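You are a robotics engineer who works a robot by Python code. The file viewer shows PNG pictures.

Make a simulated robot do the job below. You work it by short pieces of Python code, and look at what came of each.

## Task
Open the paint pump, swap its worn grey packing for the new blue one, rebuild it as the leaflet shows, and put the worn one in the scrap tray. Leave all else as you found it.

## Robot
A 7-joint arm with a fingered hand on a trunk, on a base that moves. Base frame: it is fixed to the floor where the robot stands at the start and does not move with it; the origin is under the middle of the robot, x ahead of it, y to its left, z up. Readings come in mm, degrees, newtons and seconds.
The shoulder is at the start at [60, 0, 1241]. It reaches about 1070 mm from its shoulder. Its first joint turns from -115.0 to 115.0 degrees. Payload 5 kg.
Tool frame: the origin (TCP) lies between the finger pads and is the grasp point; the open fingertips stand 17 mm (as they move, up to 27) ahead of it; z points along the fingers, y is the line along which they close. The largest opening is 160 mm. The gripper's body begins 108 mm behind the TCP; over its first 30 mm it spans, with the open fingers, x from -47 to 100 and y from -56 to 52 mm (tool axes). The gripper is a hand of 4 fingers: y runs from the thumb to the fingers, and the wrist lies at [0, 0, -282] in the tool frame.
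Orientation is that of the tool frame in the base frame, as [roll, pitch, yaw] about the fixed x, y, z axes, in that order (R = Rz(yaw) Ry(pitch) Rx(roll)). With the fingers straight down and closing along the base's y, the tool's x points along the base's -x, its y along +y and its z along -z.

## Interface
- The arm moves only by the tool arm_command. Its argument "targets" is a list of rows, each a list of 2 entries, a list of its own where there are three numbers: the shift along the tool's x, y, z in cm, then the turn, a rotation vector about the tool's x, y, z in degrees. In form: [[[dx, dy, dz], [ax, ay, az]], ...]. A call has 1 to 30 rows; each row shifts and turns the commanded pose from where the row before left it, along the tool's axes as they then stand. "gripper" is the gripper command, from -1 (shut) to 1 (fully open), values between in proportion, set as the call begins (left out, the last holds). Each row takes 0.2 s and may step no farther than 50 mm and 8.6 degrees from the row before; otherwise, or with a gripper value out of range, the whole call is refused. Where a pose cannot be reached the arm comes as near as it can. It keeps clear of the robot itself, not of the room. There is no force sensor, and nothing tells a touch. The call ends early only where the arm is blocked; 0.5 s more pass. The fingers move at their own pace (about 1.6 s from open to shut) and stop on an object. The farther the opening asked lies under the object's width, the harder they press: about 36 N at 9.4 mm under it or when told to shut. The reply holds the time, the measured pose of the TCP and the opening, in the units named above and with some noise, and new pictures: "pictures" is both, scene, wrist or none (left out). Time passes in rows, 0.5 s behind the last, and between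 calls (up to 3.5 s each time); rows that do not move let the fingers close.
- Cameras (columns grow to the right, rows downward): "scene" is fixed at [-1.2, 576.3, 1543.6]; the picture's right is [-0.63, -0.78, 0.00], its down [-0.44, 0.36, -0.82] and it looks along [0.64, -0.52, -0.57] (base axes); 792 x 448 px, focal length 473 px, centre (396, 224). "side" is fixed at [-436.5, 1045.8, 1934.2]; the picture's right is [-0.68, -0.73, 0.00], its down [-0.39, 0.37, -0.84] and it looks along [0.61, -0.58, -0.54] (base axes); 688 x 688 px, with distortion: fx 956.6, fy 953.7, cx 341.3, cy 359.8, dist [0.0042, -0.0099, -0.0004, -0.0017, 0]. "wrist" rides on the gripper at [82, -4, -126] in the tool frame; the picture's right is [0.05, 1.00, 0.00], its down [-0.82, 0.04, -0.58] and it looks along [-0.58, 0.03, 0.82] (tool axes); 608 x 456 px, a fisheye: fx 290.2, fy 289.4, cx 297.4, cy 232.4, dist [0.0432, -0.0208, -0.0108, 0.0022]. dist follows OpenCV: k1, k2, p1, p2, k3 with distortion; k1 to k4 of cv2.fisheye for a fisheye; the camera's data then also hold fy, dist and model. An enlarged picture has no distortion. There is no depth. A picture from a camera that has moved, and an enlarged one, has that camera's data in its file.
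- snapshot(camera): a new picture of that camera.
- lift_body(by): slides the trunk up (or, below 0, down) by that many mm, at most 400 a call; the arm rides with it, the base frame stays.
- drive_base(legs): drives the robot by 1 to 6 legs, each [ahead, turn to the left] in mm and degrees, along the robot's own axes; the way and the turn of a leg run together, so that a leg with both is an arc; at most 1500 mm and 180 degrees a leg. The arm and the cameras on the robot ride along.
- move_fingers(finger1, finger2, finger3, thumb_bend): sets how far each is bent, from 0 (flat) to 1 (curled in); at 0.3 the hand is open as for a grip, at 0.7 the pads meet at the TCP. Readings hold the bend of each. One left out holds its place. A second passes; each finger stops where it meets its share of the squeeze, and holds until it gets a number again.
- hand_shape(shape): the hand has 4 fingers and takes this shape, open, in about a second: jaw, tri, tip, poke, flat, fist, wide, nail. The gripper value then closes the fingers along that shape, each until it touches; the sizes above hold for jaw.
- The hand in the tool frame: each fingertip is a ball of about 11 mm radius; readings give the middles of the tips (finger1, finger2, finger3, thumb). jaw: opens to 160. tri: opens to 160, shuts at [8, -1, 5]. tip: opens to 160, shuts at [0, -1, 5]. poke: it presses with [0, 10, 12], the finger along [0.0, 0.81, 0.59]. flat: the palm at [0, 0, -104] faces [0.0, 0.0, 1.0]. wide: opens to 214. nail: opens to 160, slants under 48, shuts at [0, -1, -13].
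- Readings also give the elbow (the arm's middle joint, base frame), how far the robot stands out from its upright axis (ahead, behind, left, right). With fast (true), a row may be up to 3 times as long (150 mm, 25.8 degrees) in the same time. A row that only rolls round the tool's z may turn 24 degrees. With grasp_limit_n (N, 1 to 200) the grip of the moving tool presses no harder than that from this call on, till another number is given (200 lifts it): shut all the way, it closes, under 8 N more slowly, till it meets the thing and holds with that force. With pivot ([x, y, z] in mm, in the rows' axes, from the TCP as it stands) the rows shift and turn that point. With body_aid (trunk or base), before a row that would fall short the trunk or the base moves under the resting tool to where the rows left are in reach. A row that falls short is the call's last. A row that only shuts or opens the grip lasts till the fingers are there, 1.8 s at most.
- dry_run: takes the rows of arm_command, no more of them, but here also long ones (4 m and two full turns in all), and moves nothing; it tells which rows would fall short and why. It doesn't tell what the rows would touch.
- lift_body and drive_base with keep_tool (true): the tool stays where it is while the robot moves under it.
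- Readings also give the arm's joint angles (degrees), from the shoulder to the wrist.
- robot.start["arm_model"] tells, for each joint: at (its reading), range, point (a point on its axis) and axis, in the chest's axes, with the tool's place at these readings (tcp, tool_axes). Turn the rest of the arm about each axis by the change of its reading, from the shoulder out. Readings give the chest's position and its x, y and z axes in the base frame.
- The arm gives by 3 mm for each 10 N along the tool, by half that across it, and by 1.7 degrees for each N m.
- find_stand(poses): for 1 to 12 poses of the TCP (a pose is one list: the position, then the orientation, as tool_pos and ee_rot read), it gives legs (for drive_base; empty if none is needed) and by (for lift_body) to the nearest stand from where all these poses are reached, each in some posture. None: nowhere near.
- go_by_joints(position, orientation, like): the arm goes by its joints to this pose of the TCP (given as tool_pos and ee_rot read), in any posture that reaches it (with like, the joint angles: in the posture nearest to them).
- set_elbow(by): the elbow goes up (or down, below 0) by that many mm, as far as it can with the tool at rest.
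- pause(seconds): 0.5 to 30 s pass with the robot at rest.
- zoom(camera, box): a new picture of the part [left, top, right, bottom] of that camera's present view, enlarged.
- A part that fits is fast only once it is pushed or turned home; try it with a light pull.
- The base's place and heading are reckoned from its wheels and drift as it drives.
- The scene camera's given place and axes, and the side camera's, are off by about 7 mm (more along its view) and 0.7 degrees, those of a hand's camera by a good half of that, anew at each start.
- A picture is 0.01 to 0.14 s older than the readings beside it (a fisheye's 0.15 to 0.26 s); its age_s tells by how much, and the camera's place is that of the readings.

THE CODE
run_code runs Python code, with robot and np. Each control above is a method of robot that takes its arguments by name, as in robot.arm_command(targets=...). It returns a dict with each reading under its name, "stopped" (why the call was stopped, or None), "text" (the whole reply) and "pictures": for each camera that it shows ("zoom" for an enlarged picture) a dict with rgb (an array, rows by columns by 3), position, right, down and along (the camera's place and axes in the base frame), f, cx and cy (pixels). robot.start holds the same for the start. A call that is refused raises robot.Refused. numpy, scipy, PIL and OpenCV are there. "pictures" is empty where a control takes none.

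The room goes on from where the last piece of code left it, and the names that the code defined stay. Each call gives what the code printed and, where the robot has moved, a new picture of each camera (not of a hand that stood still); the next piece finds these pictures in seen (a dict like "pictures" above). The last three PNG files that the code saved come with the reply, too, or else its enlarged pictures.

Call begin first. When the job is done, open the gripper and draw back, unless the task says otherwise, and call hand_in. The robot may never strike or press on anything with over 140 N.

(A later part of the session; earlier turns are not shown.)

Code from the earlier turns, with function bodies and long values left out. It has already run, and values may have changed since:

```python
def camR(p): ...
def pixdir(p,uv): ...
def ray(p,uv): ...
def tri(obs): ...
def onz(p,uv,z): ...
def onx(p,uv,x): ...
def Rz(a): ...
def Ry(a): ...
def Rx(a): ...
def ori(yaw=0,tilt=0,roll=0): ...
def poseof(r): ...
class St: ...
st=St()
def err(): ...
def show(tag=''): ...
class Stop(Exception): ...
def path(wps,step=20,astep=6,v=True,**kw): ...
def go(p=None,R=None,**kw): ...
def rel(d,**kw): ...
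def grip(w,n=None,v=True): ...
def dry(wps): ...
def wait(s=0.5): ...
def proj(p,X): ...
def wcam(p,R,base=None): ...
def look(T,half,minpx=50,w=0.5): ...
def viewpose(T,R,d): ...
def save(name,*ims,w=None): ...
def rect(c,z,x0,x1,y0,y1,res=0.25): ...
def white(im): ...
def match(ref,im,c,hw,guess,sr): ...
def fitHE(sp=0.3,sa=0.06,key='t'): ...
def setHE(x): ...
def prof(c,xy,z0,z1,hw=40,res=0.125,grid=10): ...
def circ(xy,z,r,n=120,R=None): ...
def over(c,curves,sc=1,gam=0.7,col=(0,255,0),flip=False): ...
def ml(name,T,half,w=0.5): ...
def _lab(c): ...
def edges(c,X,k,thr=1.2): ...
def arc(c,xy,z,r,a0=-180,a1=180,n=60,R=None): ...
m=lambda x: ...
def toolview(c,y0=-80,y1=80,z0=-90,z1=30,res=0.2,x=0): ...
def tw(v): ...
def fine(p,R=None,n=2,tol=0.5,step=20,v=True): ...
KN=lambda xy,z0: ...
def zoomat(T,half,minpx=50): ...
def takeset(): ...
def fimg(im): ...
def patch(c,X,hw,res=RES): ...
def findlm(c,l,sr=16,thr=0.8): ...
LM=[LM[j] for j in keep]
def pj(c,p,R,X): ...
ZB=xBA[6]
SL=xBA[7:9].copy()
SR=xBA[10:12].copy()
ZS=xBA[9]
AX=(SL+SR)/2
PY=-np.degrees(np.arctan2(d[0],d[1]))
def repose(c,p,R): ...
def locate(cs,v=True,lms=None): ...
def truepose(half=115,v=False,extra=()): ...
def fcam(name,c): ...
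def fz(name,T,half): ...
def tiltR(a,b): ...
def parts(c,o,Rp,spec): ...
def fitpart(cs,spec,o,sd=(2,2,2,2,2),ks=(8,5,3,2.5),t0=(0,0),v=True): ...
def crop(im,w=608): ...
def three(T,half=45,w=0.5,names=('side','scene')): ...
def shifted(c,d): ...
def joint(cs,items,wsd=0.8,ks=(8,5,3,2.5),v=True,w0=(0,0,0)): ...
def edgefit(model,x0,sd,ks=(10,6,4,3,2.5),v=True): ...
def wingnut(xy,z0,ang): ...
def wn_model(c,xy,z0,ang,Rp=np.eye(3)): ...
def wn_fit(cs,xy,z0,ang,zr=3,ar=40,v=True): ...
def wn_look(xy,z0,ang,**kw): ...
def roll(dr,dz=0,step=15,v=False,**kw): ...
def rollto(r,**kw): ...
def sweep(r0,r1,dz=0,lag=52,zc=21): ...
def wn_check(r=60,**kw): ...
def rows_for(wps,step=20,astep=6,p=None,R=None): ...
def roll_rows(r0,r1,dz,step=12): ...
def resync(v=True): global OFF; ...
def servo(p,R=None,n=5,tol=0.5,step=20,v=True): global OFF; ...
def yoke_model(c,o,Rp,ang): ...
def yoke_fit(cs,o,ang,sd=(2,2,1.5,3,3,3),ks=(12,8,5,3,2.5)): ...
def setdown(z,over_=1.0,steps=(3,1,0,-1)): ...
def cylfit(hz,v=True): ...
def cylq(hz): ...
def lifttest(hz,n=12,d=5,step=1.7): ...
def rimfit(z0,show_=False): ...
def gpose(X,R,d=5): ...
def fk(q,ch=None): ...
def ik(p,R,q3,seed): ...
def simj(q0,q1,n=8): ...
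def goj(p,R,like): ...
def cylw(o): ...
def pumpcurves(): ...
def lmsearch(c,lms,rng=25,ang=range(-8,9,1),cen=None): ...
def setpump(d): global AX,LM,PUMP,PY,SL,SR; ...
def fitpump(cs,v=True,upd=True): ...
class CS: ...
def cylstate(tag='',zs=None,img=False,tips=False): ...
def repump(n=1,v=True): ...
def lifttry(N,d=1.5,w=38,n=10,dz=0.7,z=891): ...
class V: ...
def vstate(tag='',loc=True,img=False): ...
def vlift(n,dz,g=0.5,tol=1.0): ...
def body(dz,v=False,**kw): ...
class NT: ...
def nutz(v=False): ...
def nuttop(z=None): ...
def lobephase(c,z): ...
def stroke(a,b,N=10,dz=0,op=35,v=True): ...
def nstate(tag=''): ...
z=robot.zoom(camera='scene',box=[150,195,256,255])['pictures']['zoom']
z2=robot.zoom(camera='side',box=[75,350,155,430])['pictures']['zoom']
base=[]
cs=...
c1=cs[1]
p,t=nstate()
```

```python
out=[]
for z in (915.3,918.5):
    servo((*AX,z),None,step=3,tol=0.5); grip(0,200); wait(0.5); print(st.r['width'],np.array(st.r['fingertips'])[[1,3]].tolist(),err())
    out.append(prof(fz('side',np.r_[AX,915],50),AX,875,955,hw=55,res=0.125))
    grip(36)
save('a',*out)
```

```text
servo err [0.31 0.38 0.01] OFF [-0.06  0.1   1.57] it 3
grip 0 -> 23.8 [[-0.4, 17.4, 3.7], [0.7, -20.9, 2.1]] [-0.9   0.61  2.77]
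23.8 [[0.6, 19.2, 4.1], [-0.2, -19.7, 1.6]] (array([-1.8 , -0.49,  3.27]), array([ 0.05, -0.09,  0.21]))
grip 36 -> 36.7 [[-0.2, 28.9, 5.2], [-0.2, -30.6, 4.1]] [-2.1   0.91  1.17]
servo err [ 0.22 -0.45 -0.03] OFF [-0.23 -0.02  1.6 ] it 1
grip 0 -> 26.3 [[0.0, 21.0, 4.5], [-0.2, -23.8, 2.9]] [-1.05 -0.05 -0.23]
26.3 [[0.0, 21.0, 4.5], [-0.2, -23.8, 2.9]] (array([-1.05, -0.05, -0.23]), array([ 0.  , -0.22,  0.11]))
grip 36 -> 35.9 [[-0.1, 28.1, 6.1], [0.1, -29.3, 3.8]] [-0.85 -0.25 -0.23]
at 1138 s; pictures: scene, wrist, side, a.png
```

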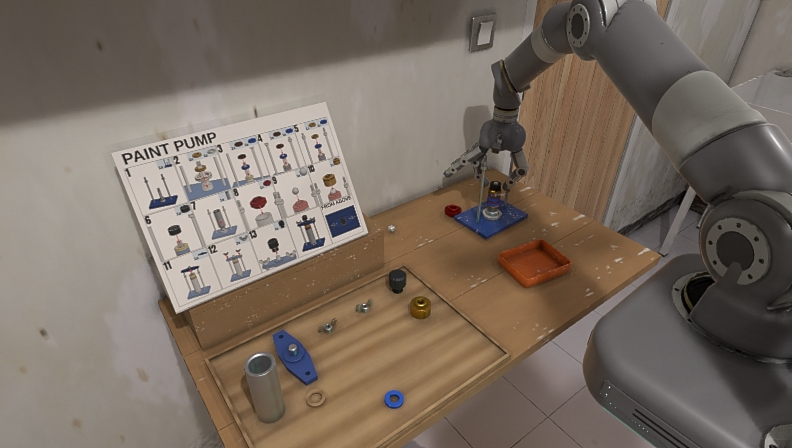

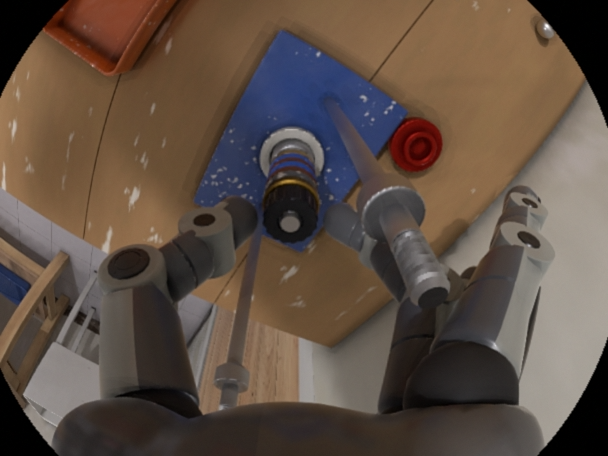

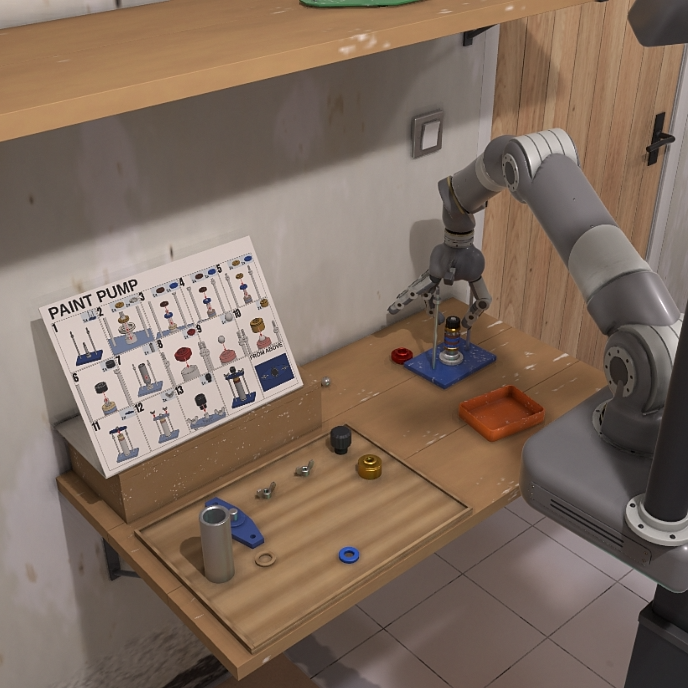

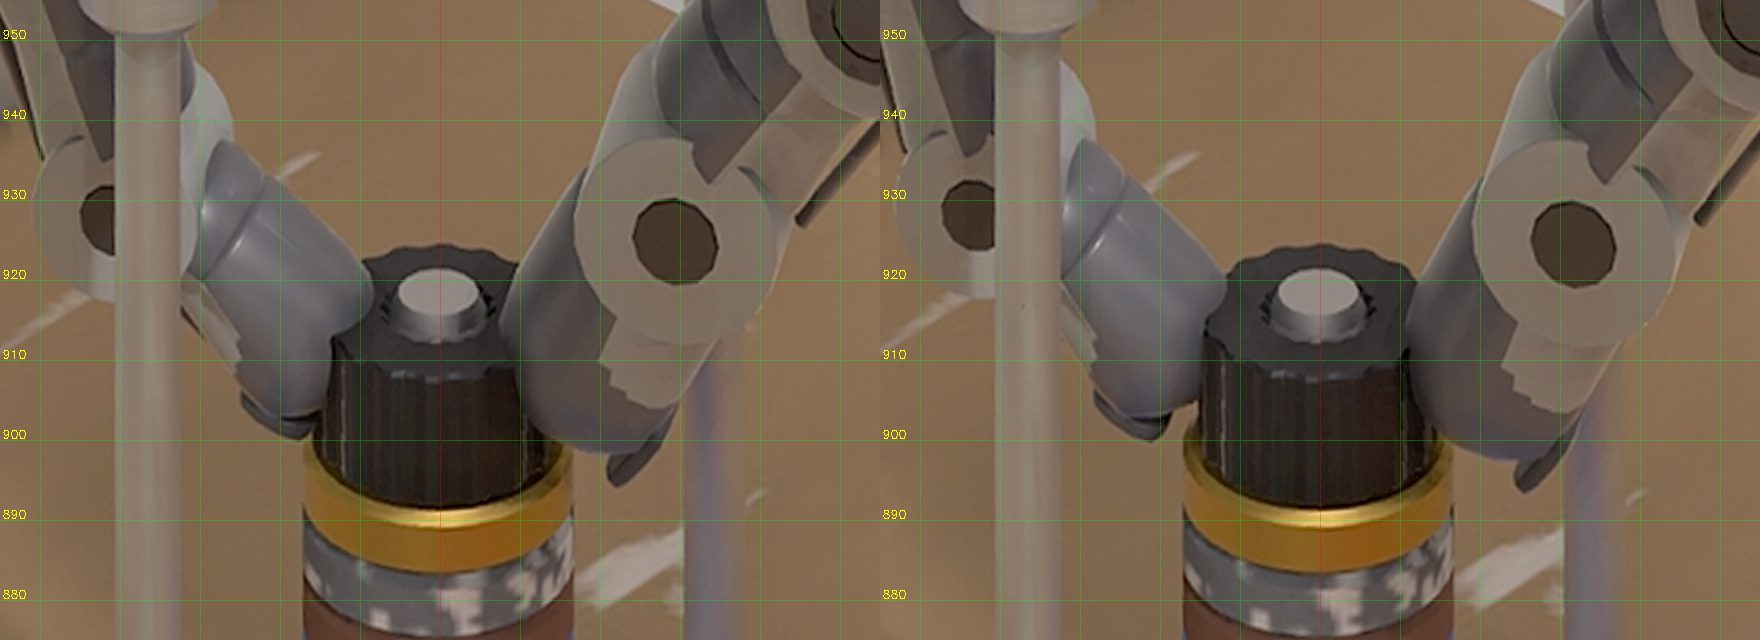

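```python
rollto(90); servo((*AX,916),None,step=3,tol=0.5)
for i in range(4):
    rel((0,0,-1),v=False); q,Q,cs=truepose(); print('down',np.round(q-[*AX,0],1),np.round(q-st.p,1),np.round(err()[1],2))
out=[]
for r in (100,110,116,80,70,64):
    rollto(r,step=5); q,Q,cs=truepose(); print(r,np.round(q-[*AX,0],1),np.round(err()[1],2))
    if r in (116,64): out+=[crop(fz('side',np.r_[AX,1010],70)['rgb'],688)]
save('a',*out)
```

```text
servo err [-0.09 -0.14 -0.17] OFF [-0.12  0.22  1.45] it 1
down [ -0.   -0.2 914.7] [0.  0.4 1.1] [-0.1   0.    0.01]
down [  0.   -0.2 914.7] [0.1 0.4 2.2] [-0.1   0.    0.01]
down [  0.   -0.2 913.5] [0.1 0.4 2. ] [-0.1   0.    0.01]
down [  0.1  -0.3 912.3] [0.2 0.3 1.8] [-0.1   0.    0.01]
100 [  0.   -1.1 911.9] [-0.   -0.    0.21]
110 [ -0.1  -1.  911.7] [-0.09  0.04 -0.09]
116 [ -0.3  -0.7 912. ] [0.04 0.09 0.11]
80 [  0.1  -1.  912.3] [-0.02  0.1  -0.09]
70 [  0.1  -1.2 912.7] [ 0.   -0.   -0.09]
64 [ -0.1  -0.6 911.8] [-0.    0.    0.01]
at 1153 s; pictures: scene, wrist, side, a.png
```

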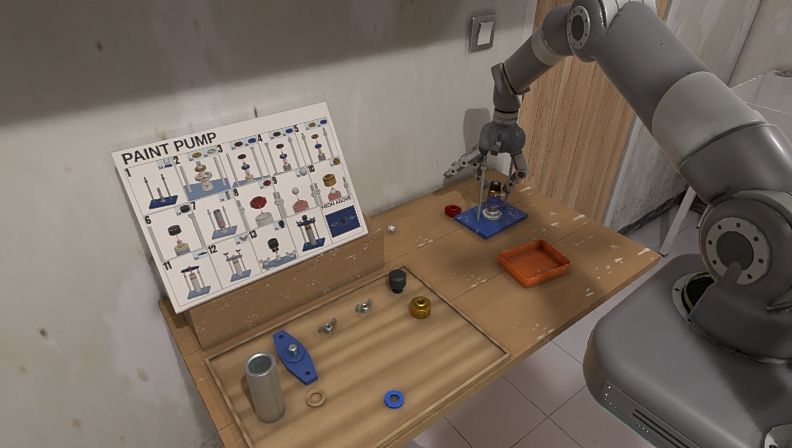

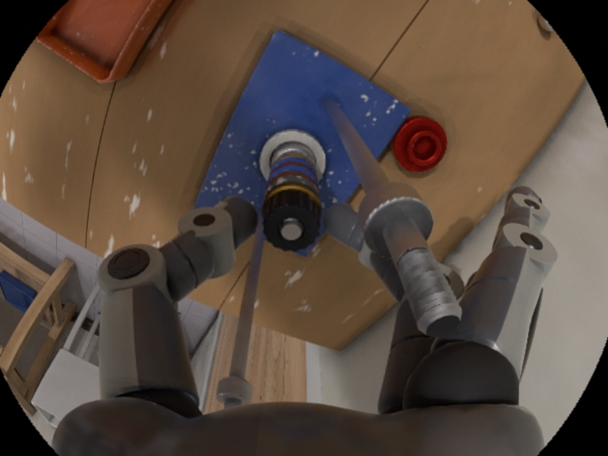

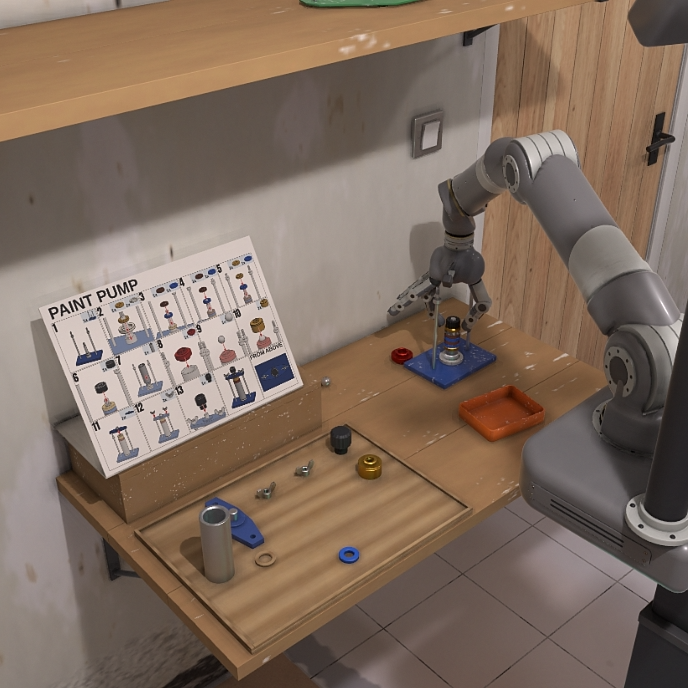

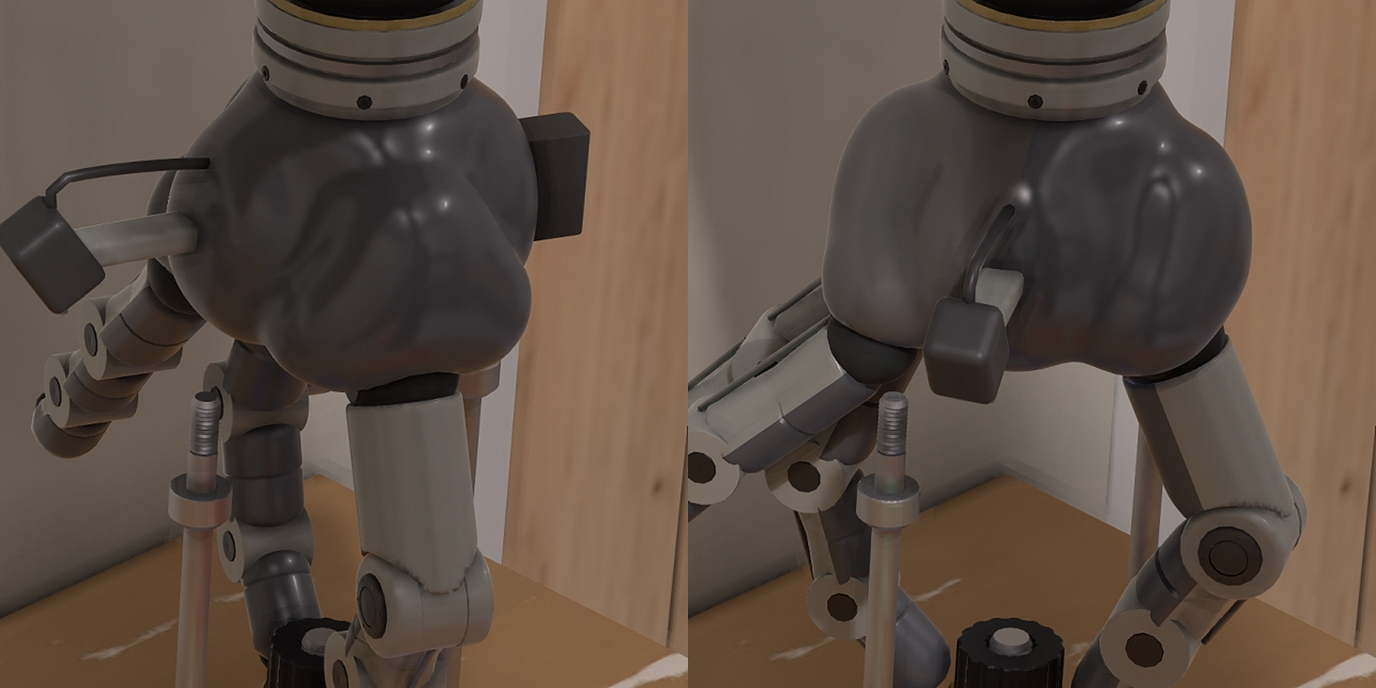

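```python
def tstate(tag=''):
    q,Q,cs=truepose(extra=[((*AX,NT.z),22)]); t=np.array(st.r['fingertips'])[[1,3]]
    ph=lobephase(cs[1],NT.z)
    print(tag,'roll %.1f'%st.roll,np.round(q-[*AX,0],1),'lag %.2f'%err()[1][2],'w',st.r['width'],t.tolist(),'phase %.1f (%.2f)'%ph); return ph[0]
rollto(76); servo((*AX,912),None,step=3,tol=0.45)
grip(0,200); tstate()
im=prof(fz('side',np.r_[AX,915],50),AX,875,955,hw=55,res=0.125)
for r in (74,72,70,68,66,64):
    rollto(r,step=5); tstate()
im2=prof(fz('side',np.r_[AX,915],50),AX,875,955,hw=55,res=0.125)
grip(36)
save('a',im,im2)
```

```text
servo err [-0.43 -0.37  0.4 ] OFF [-0.34  0.05  1.66] it 0
grip 0 -> 17.4 [[0.0, 22.4, 8.0], [0.2, -23.1, 5.0]] [-0.37 -5.22  5.27]
 roll 76.0 [  0.7  -8.2 918.3] lag -0.09 w 17.4 [[0.4, 17.5, 4.8], [0.2, -16.8, 2.2]] phase 18.5 (0.06)
locate: only 1
 roll 74.0 [  3.  -13.1 924.1] lag -0.09 w 4.0 [[0.1, 2.2, 1.1], [0.5, -14.8, 3.4]] phase 2.1 (0.10)
locate: only 1
 roll 72.0 [  4.1 -12.4 924.1] lag -0.19 w 4.0 [[0.2, 2.4, 0.6], [-0.4, -12.1, 3.4]] phase 2.8 (0.11)
locate: only 1
 roll 70.0 [  3.1 -13.1 923.4] lag -0.29 w 5.1 [[0.2, 2.4, 0.6], [-0.4, -12.1, 3.4]] phase 4.2 (0.07)
locate: only 1
 roll 68.0 [  3.3 -13.1 923.5] lag -0.29 w 5.0 [[0.2, 2.4, 0.6], [-0.4, -12.1, 3.4]] phase 5.5 (0.06)
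locate: only 1
 roll 66.0 [  4.3 -12.5 924. ] lag -0.29 w 5.1 [[0.2, 2.4, 0.6], [-0.4, -12.1, 3.4]] phase 6.1 (0.10)
locate: only 1
 roll 64.0 [  4.6 -12.5 924. ] lag -0.49 w 5.1 [[0.2, 2.4, 0.6], [-0.4, -12.1, 3.4]] phase 6.3 (0.10)
grip 36 -> 40.3 [[-0.4, 35.2, 5.8], [-0.5, -30.8, 3.7]] [-4.17 -9.32 10.27]
at 1164 s; pictures: scene, wrist, side, a.png
```

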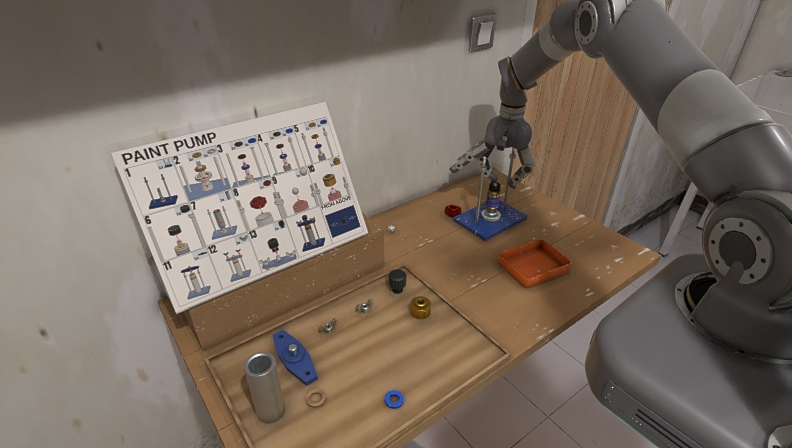

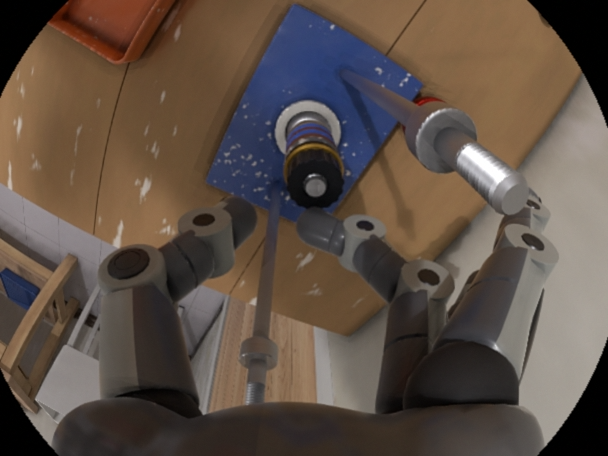

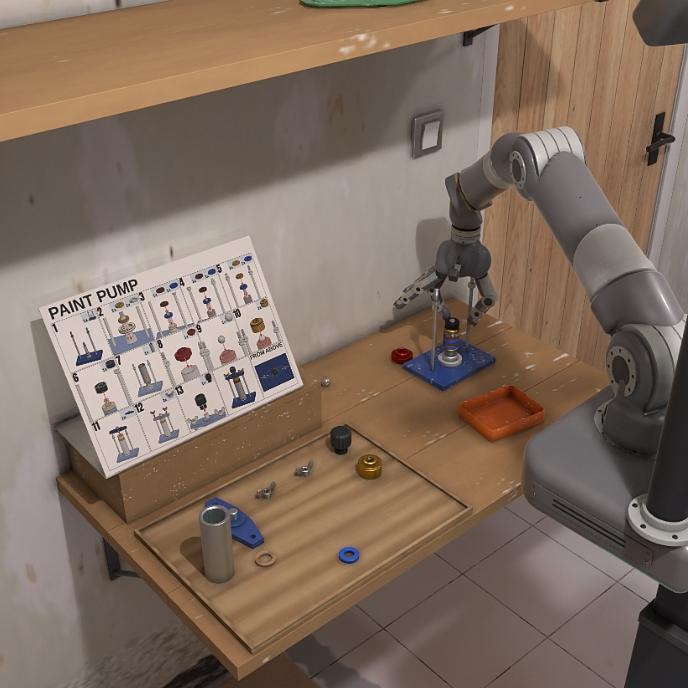

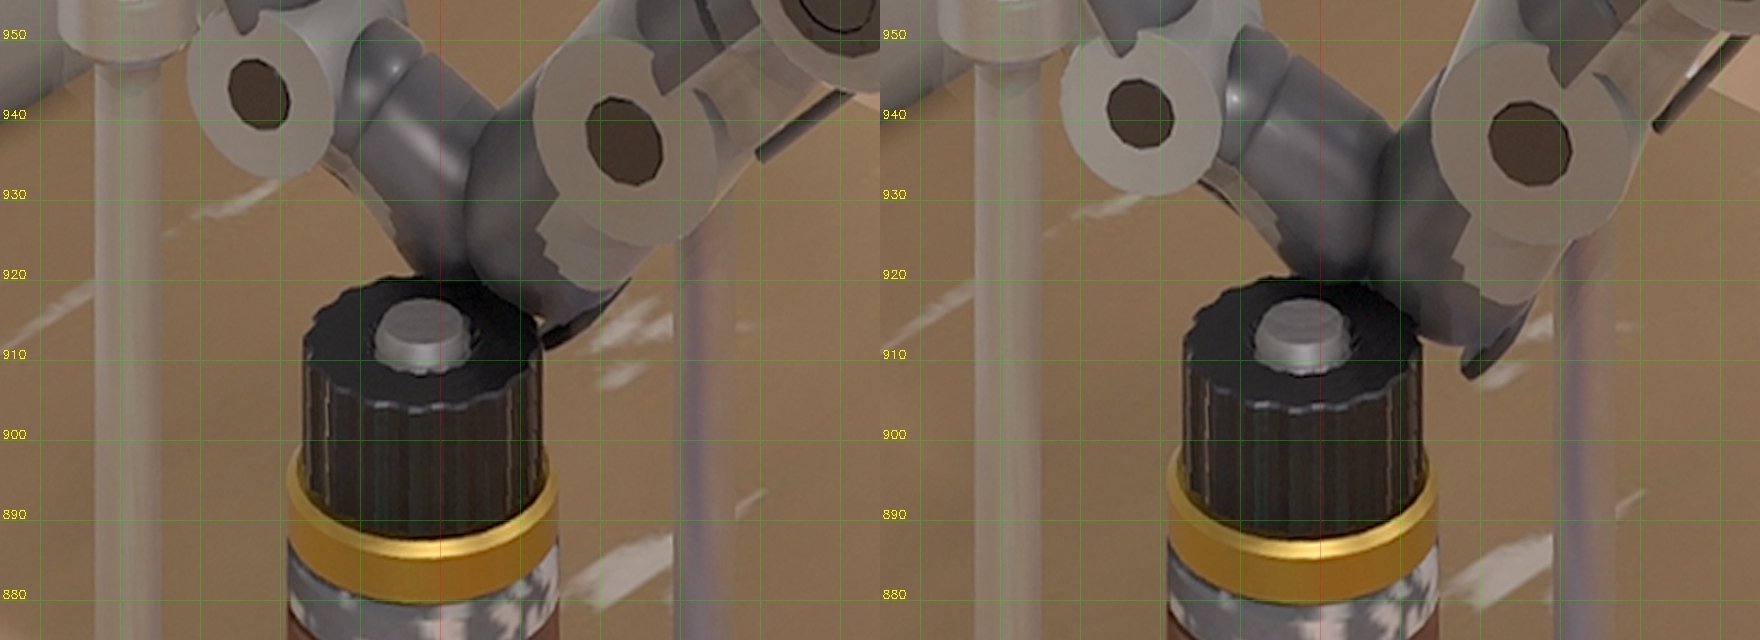

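```python
p,R=poseof(st.r); go(p+[0,0,3],step=6); rel((0,0,14),step=7); grip(42,10)
rollto(90); rel((0,0,45),step=10)
cs=repump(3); print(AX,PY)
c=look((*AX,ZB),115); locate([c])
a=fz('side',np.r_[AX,875],75)
save('a',over(c,[circ(AX,916.1,15),circ(SL,ZS,4),circ(SR,ZS,4)]+[l['X'][None] for l in LM],sc=1.2),a)
```

```text
pos [ 680.6 -336.3  925.4] e [-1.14 -0.72  1.57] a [ 0.09 -0.18 -0.09] w 36.7 q [25, 61, -7, 63, -11, 66, -75] elb [380, -155, 1393] 
 pos [ 680.7 -334.3  938. ] e [-1.04  1.28  0.17] a [ 0.13 -0.05 -0.09] w 36.3 q [25, 60, -7, 63, -11, 67, -76] elb [379, -155, 1400] 
grip 42 -> 41.8 [[-0.1, 32.0, 5.5], [0.2, -32.6, 3.6]] [-1.14  1.38  0.57]
 pos [ 681.7 -336.   983. ] e [-0.04 -0.42  0.17] a [ 0.1  -0.2   0.01] w 42.1 q [22, 57, -13, 63, -8, 72, -54] elb [376, -137, 1419] 
pump [ 10.72 -23.7    1.21] n 113 res 0.03 tool dz [1.17 1.1  1.04]
[ 682.96 -320.02] -1.3786104991978143
locate n=38 true-read [ 0.03 -0.01  1.04  0.    0.01 -0.  ] sd [0.17 0.16 0.09] res 0.04
at 1171 s; pictures: scene, wrist, side, a.png
```

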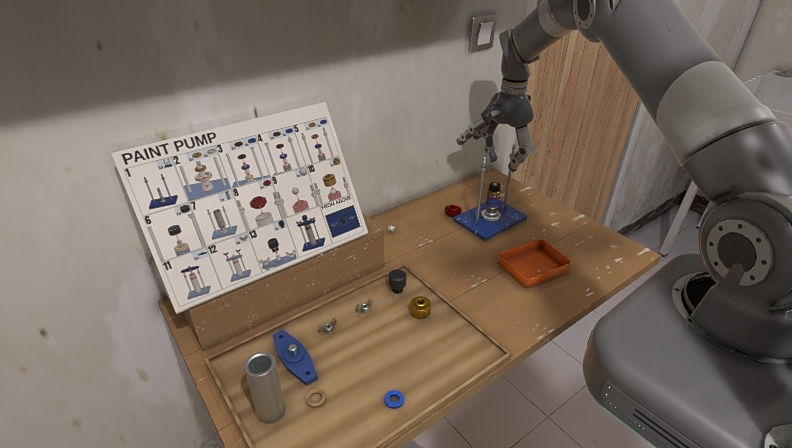

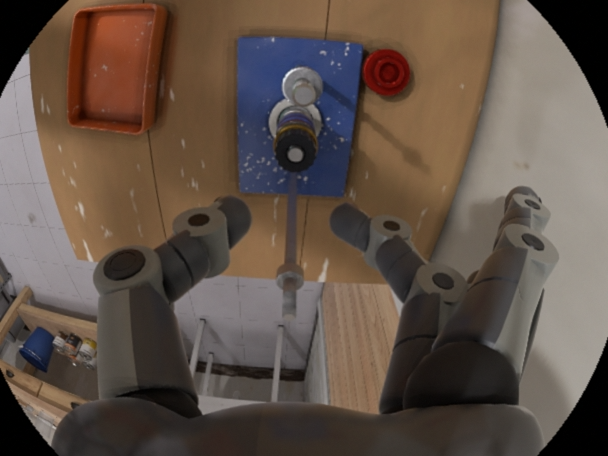

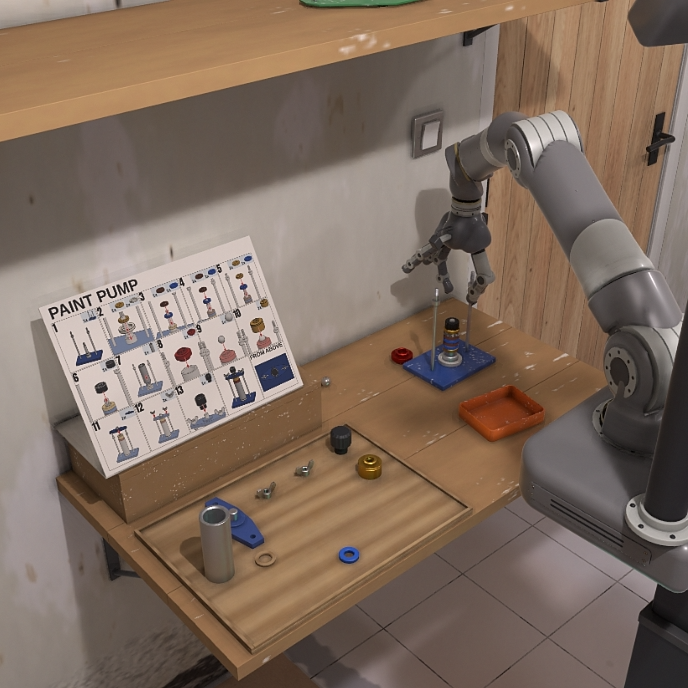

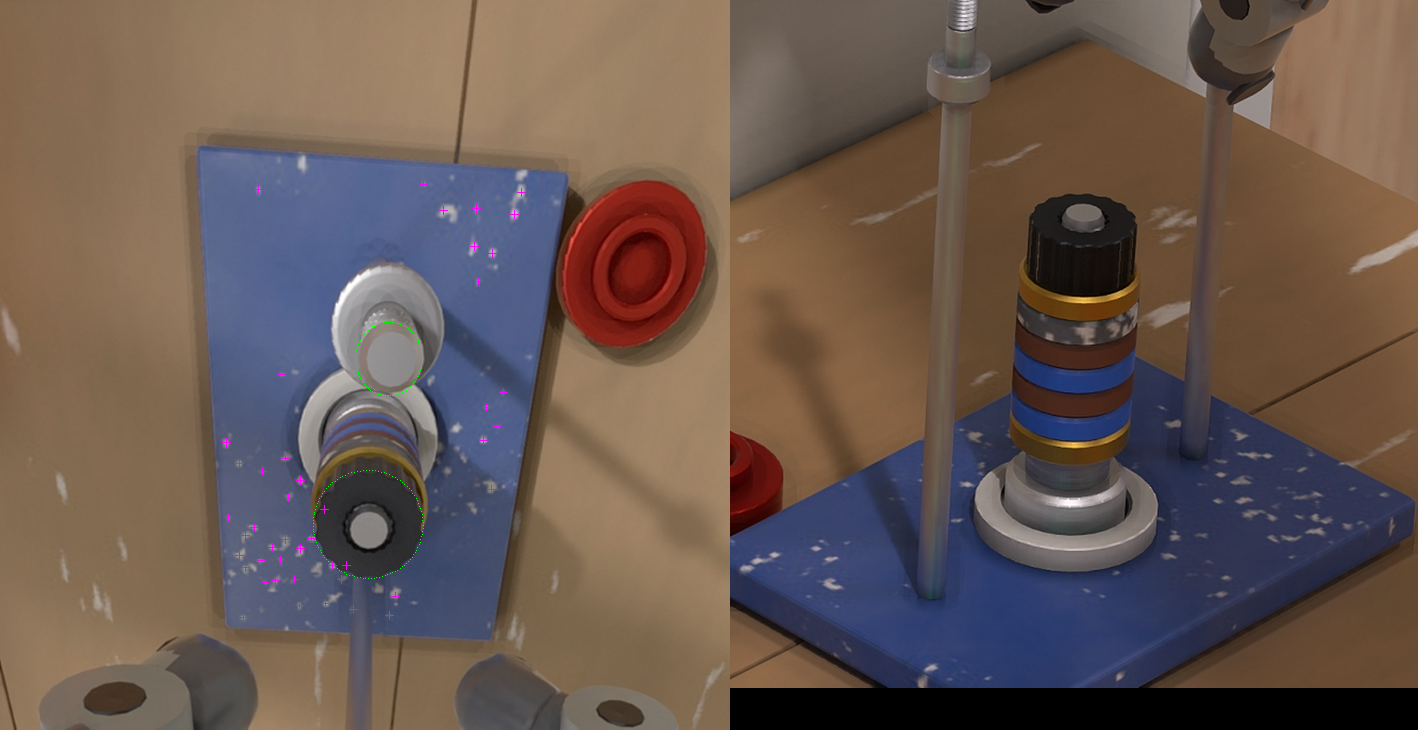

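```python
RV=ori(PY,0,90); go((*AX,975),RV,step=8,v=False); st.roll=90
servo((*AX,930),RV,step=8); rollto(74); servo((*AX,917.5),None,step=4,tol=0.45)
grip(35,200,v=False)
ph0=tstate('open')
def bad():
    e=err()[0]-E0; return np.linalg.norm(e)>3.2 or st.r['width']<22.5
E0=err()[0].copy()
grip(17,6); grip(17,14,v=False); grip(17,24,v=False); grip(17,200); tstate('shut')
t0=st.r['time']
if not bad():
    for i in range(24):
        lag=-err()[1][2]
        if lag<0.8: roll(-(0.5 if lag>0.5 else 1.0),step=5)
        else: wait(0.7)
        if bad(): print('BAD',err(),st.r['width']); break
        if i%3==2: tstate('t %.0f'%(st.r['time']-t0))
        if st.roll<62: break
grip(36); tstate('open')
```

```text
servo err [ 0.15  0.23 -0.35] OFF [-0.02 -0.43  1.74] it 1
servo err [ 0.03 -0.07  0.07] OFF [-0.42 -0.32  1.78] it 2
open roll 74.0 [  0.   -0.1 917.5] lag -0.02 w 34.8 [[0.0, 27.8, 5.7], [0.5, -30.1, 3.9]] phase 3.8 (0.12)
grip 17 -> 22.8 [[0.0, 22.7, 7.6], [0.5, -24.9, 3.6]] [-1.5  -3.43  4.07]
grip 17 -> 18.7 [[0.1, 12.9, 4.1], [0.2, -15.9, 0.4]] [ 3.   -3.33 11.47]
shut roll 74.0 [  3.3  -2.9 928.7] lag -0.12 w 18.2 [[0.1, 12.9, 4.1], [0.2, -15.9, 0.4]] phase 10.6 (0.06)
grip 36 -> 39.7 [[0.0, 28.3, 6.3], [0.5, -36.8, 5.3]] [-0.3   0.97  0.87]
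open roll 74.0 [  0.1  -0.2 917.8] lag -0.12 w 36.8 [[0.0, 28.3, 6.3], [0.2, -32.0, 4.0]] phase 10.2 (0.13)
at 1186 s; pictures: scene, wrist, side, 2034_zoom.png, 2037_zoom.png, 2038_zoom.png
```

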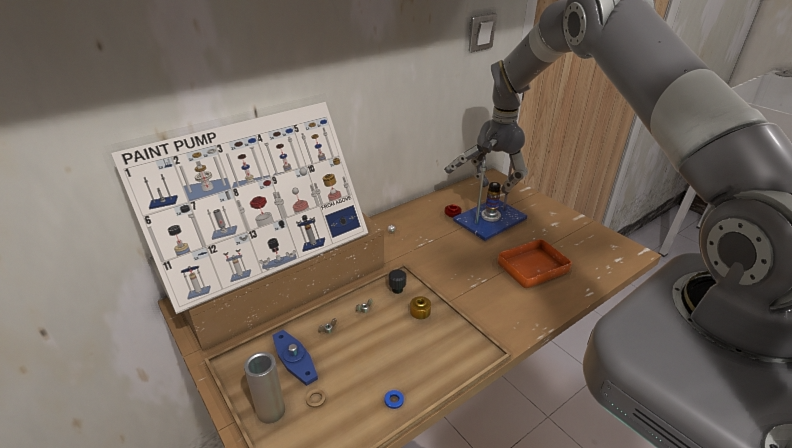

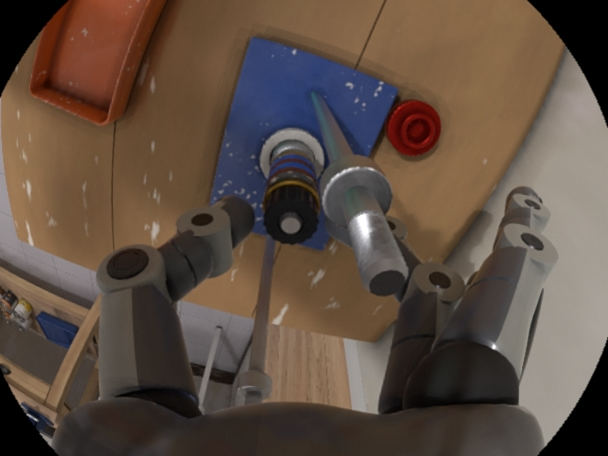

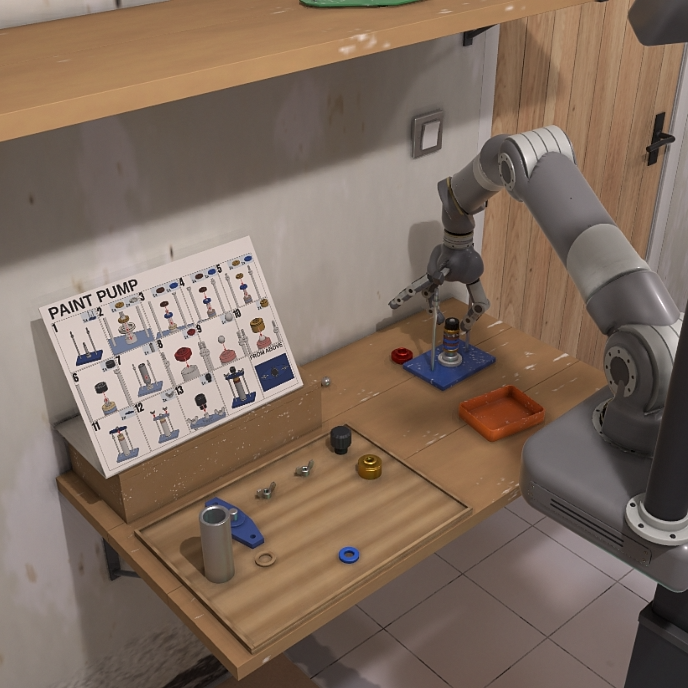

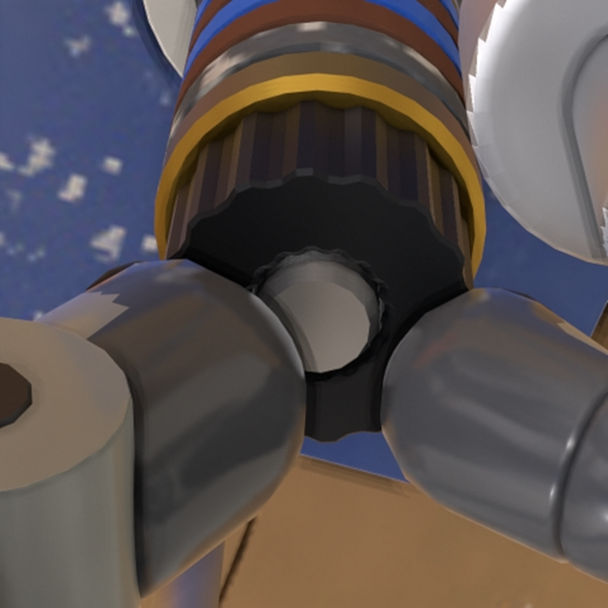

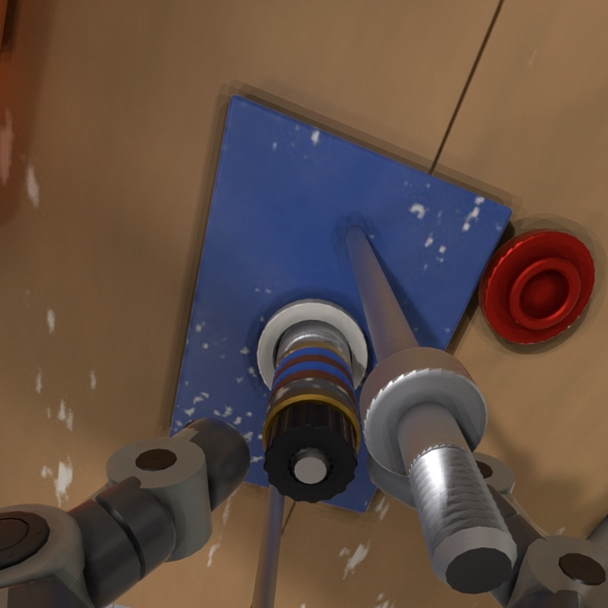

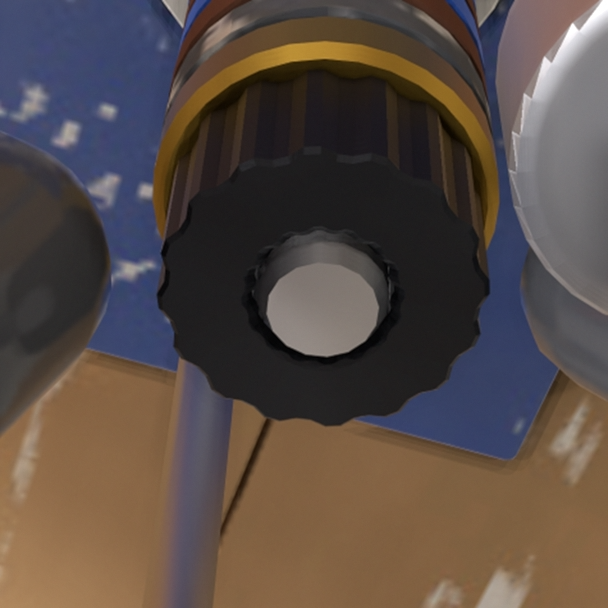

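```python
repump(2)
def creep(n=24,lo=0.5,hi=0.8,every=3,rmin=62):
    t0=st.r['time']
    for i in range(n):
        lag=-err()[1][2]
        if lag<hi: roll(-(0.5 if lag>lo else 1.0),step=5)
        else: wait(0.7)
        if bad(): print('BAD',err(),st.r['width']); return False
        if i%every==every-1: tstate('t %.0f'%(st.r['time']-t0))
        if st.roll<rmin: break
    return True
rollto(118); servo((*AX,917),None,step=4,tol=0.45); tstate('open')
E0=err()[0].copy()
grip(17,200)
if not bad():
    tstate('shut'); ok=creep()
else: print('bad at once')
grip(36); tstate('open')
```

```text
pump [ 11.4  -22.66   1.18] n 44 res 0.03 tool dz [1.65 1.59]
servo err [ 0.43 -0.02 -0.32] OFF [0.13 0.22 1.52] it 2
open roll 118.0 [  0.5  -0.1 916.6] lag 0.18 w 37.0 [[0.0, 28.3, 6.3], [0.2, -31.0, 4.0]] phase 5.2 (0.09)
grip 17 -> 23.6 [[-1.0, 20.7, 5.6], [-0.2, -24.1, 5.0]] [-0.4  -0.24  0.07]
shut roll 118.0 [  0.5   0.  916. ] lag 0.18 w 23.7 [[-1.0, 20.7, 5.6], [-0.2, -24.1, 5.0]] phase 5.6 (0.11)
t 2 roll 115.0 [  0.4  -0.2 916.2] lag -0.62 w 23.6 [[-1.0, 20.7, 5.6], [-0.2, -24.1, 5.0]] phase 6.6 (0.12)
t 4 roll 113.0 [  0.2   0.1 916.1] lag -0.42 w 23.7 [[-1.0, 20.7, 5.6], [-0.2, -24.1, 5.0]] phase 8.0 (0.12)
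t 6 roll 110.5 [  0.1   0.  916.1] lag -0.32 w 23.7 [[-1.0, 20.7, 5.6], [-0.2, -24.1, 5.0]] phase 9.9 (0.12)
t 7 roll 108.5 [  0.2   0.  916.1] lag -0.32 w 23.7 [[-1.0, 20.7, 5.6], [-0.2, -24.1, 5.0]] phase 11.9 (0.11)
t 9 roll 106.0 [  0.2   0.3 916.4] lag -0.22 w 23.7 [[-1.0, 20.7, 5.6], [-0.2, -24.1, 5.0]] phase 14.4 (0.11)
t 11 roll 103.5 [  0.4   0.  916.3] lag -0.32 w 23.7 [[-1.0, 20.7, 5.6], [-0.2, -24.1, 5.0]] phase 17.4 (0.13)
t 13 roll 101.0 [  0.1   0.2 916.2] lag -0.12 w 23.7 [[-1.0, 20.7, 5.6], [-0.2, -24.1, 5.0]] phase 19.6 (0.12)
t 14 roll 98.5 [  0.3   0.  916.3] lag -0.32 w 23.7 [[-1.0, 20.7, 5.6], [-0.2, -24.1, 5.0]] phase 2.2 (0.13)
grip 36 -> 37.0 [[0.1, 27.5, 6.0], [0.5, -30.3, 3.6]] [-0.6   1.06  1.77]
open roll 98.5 [  0.2   0.3 916.9] lag -0.02 w 37.0 [[0.1, 27.5, 6.0], [0.5, -30.3, 3.6]] phase 2.4 (0.13)
at 1211 s; pictures: scene, wrist, side, 2108_zoom.png, 2111_zoom.png, 2112_zoom.png
```

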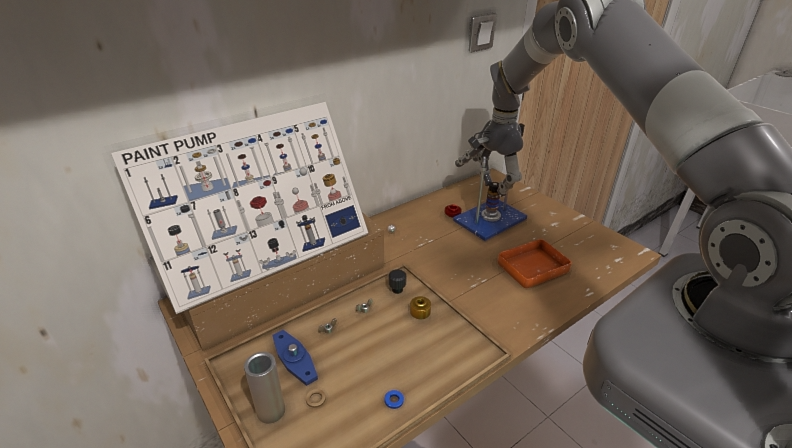

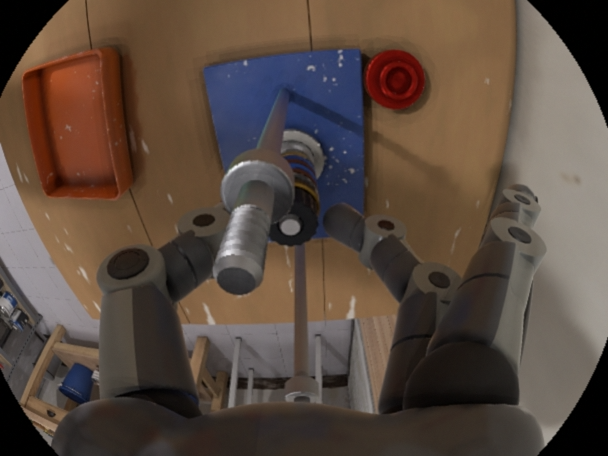

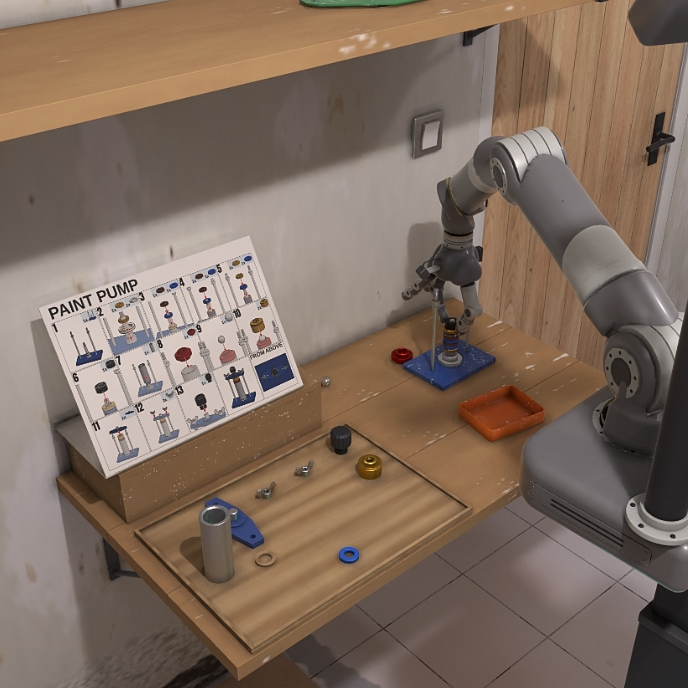

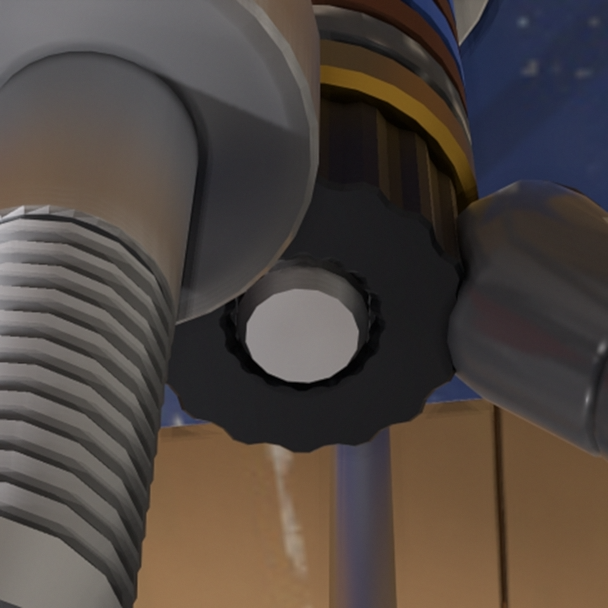

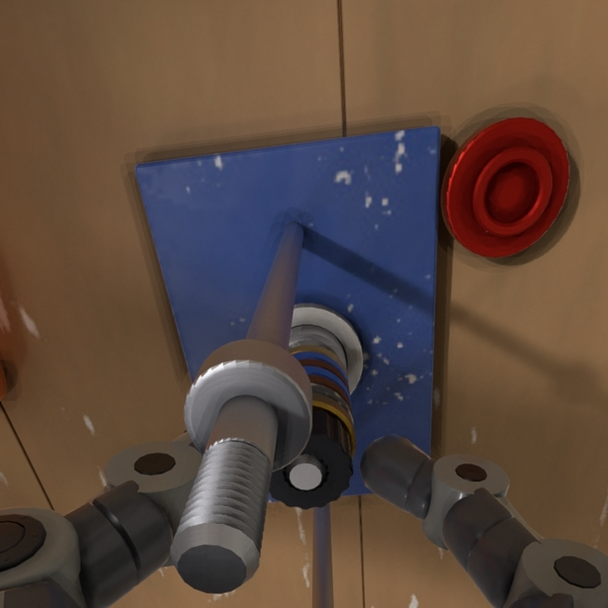

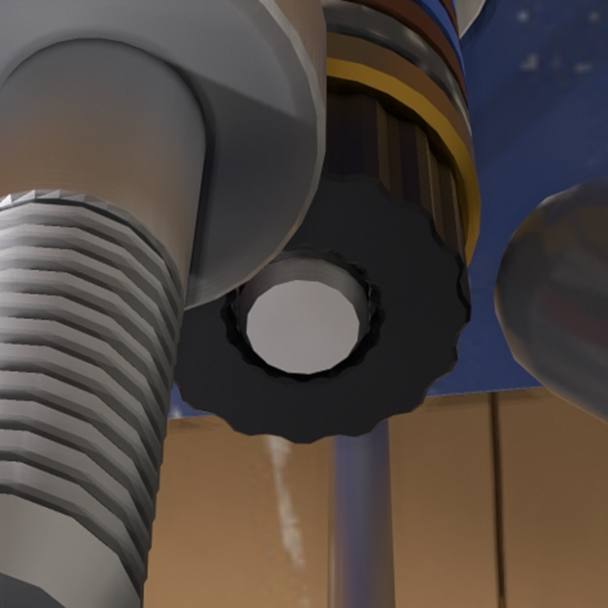

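```python
NT.turn=17.
def stroke(a,b,N=200,cmd=17,dz=0,op=36,step=6):
    global E0
    rollto(a,step=15); E0=err()[0].copy(); grip(cmd,N,v=False); w0=st.r['width']; e0=err()[0]-E0
    if np.linalg.norm(e0)>3 or w0<20: grip(op,v=False); print('bad close',w0,e0); return False
    roll((b-a)*0.25,0,step=step); l1=err()[1][2]; e1=err()[0]-E0
    if np.linalg.norm(e1)>3.5: grip(op,v=False); print('bad turn',st.r['width'],e1); return False
    roll((b-a)*0.75,dz,step=step); e,an=err(); w1=st.r['width']
    grip(op,v=False); NT.turn+=a-b
    print('turn %.0f'%NT.turn,'w',w0,w1,'e',np.round(e-E0,1),'lag %.1f %.1f'%(l1,an[2]),end=' '); return True
def ncheck():
    z,p=nutz(); t,c=nuttop(); ph=lobephase(c,z); NT.hand=c['tp']; print('z %.2f'%z,'phase %.1f (%.2f)'%ph,'hand',np.round(c['tp']-[*AX,0],1)); return p,t
ok=stroke(100.8,60.8); p,t=ncheck()
for i in range(3):
    if not ok: break
    ok=stroke(120.8,60.8); p,t=ncheck()
save('a',p,t)
```

```text
turn 57 w 26.2 26.1 e [ 0.7  0.8 -0.9] lag -0.3 -0.1 z 916.47 phase 1.0 (0.09) hand [  0.3   0.3 916.8]
turn 117 w 26.1 26.0 e [ 1.5 -0.7  0.3] lag -0.2 -0.3 z 916.74 phase 14.1 (0.08) hand [  0.6   0.1 917.8]
turn 177 w 24.1 24.1 e [ 0.3 -0.9 -1.1] lag -0.1 -0.1 z 917.04 phase 4.4 (0.13) hand [  0.3  -0.  917.7]
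turn 237 w 24.1 24.3 e [-0.2 -2.3  0.9] lag -0.1 0.2 z 917.34 phase 19.2 (0.07) hand [  0.1  -0.5 917.3]
at 1242 s; pictures: scene, wrist, side, a.png
```

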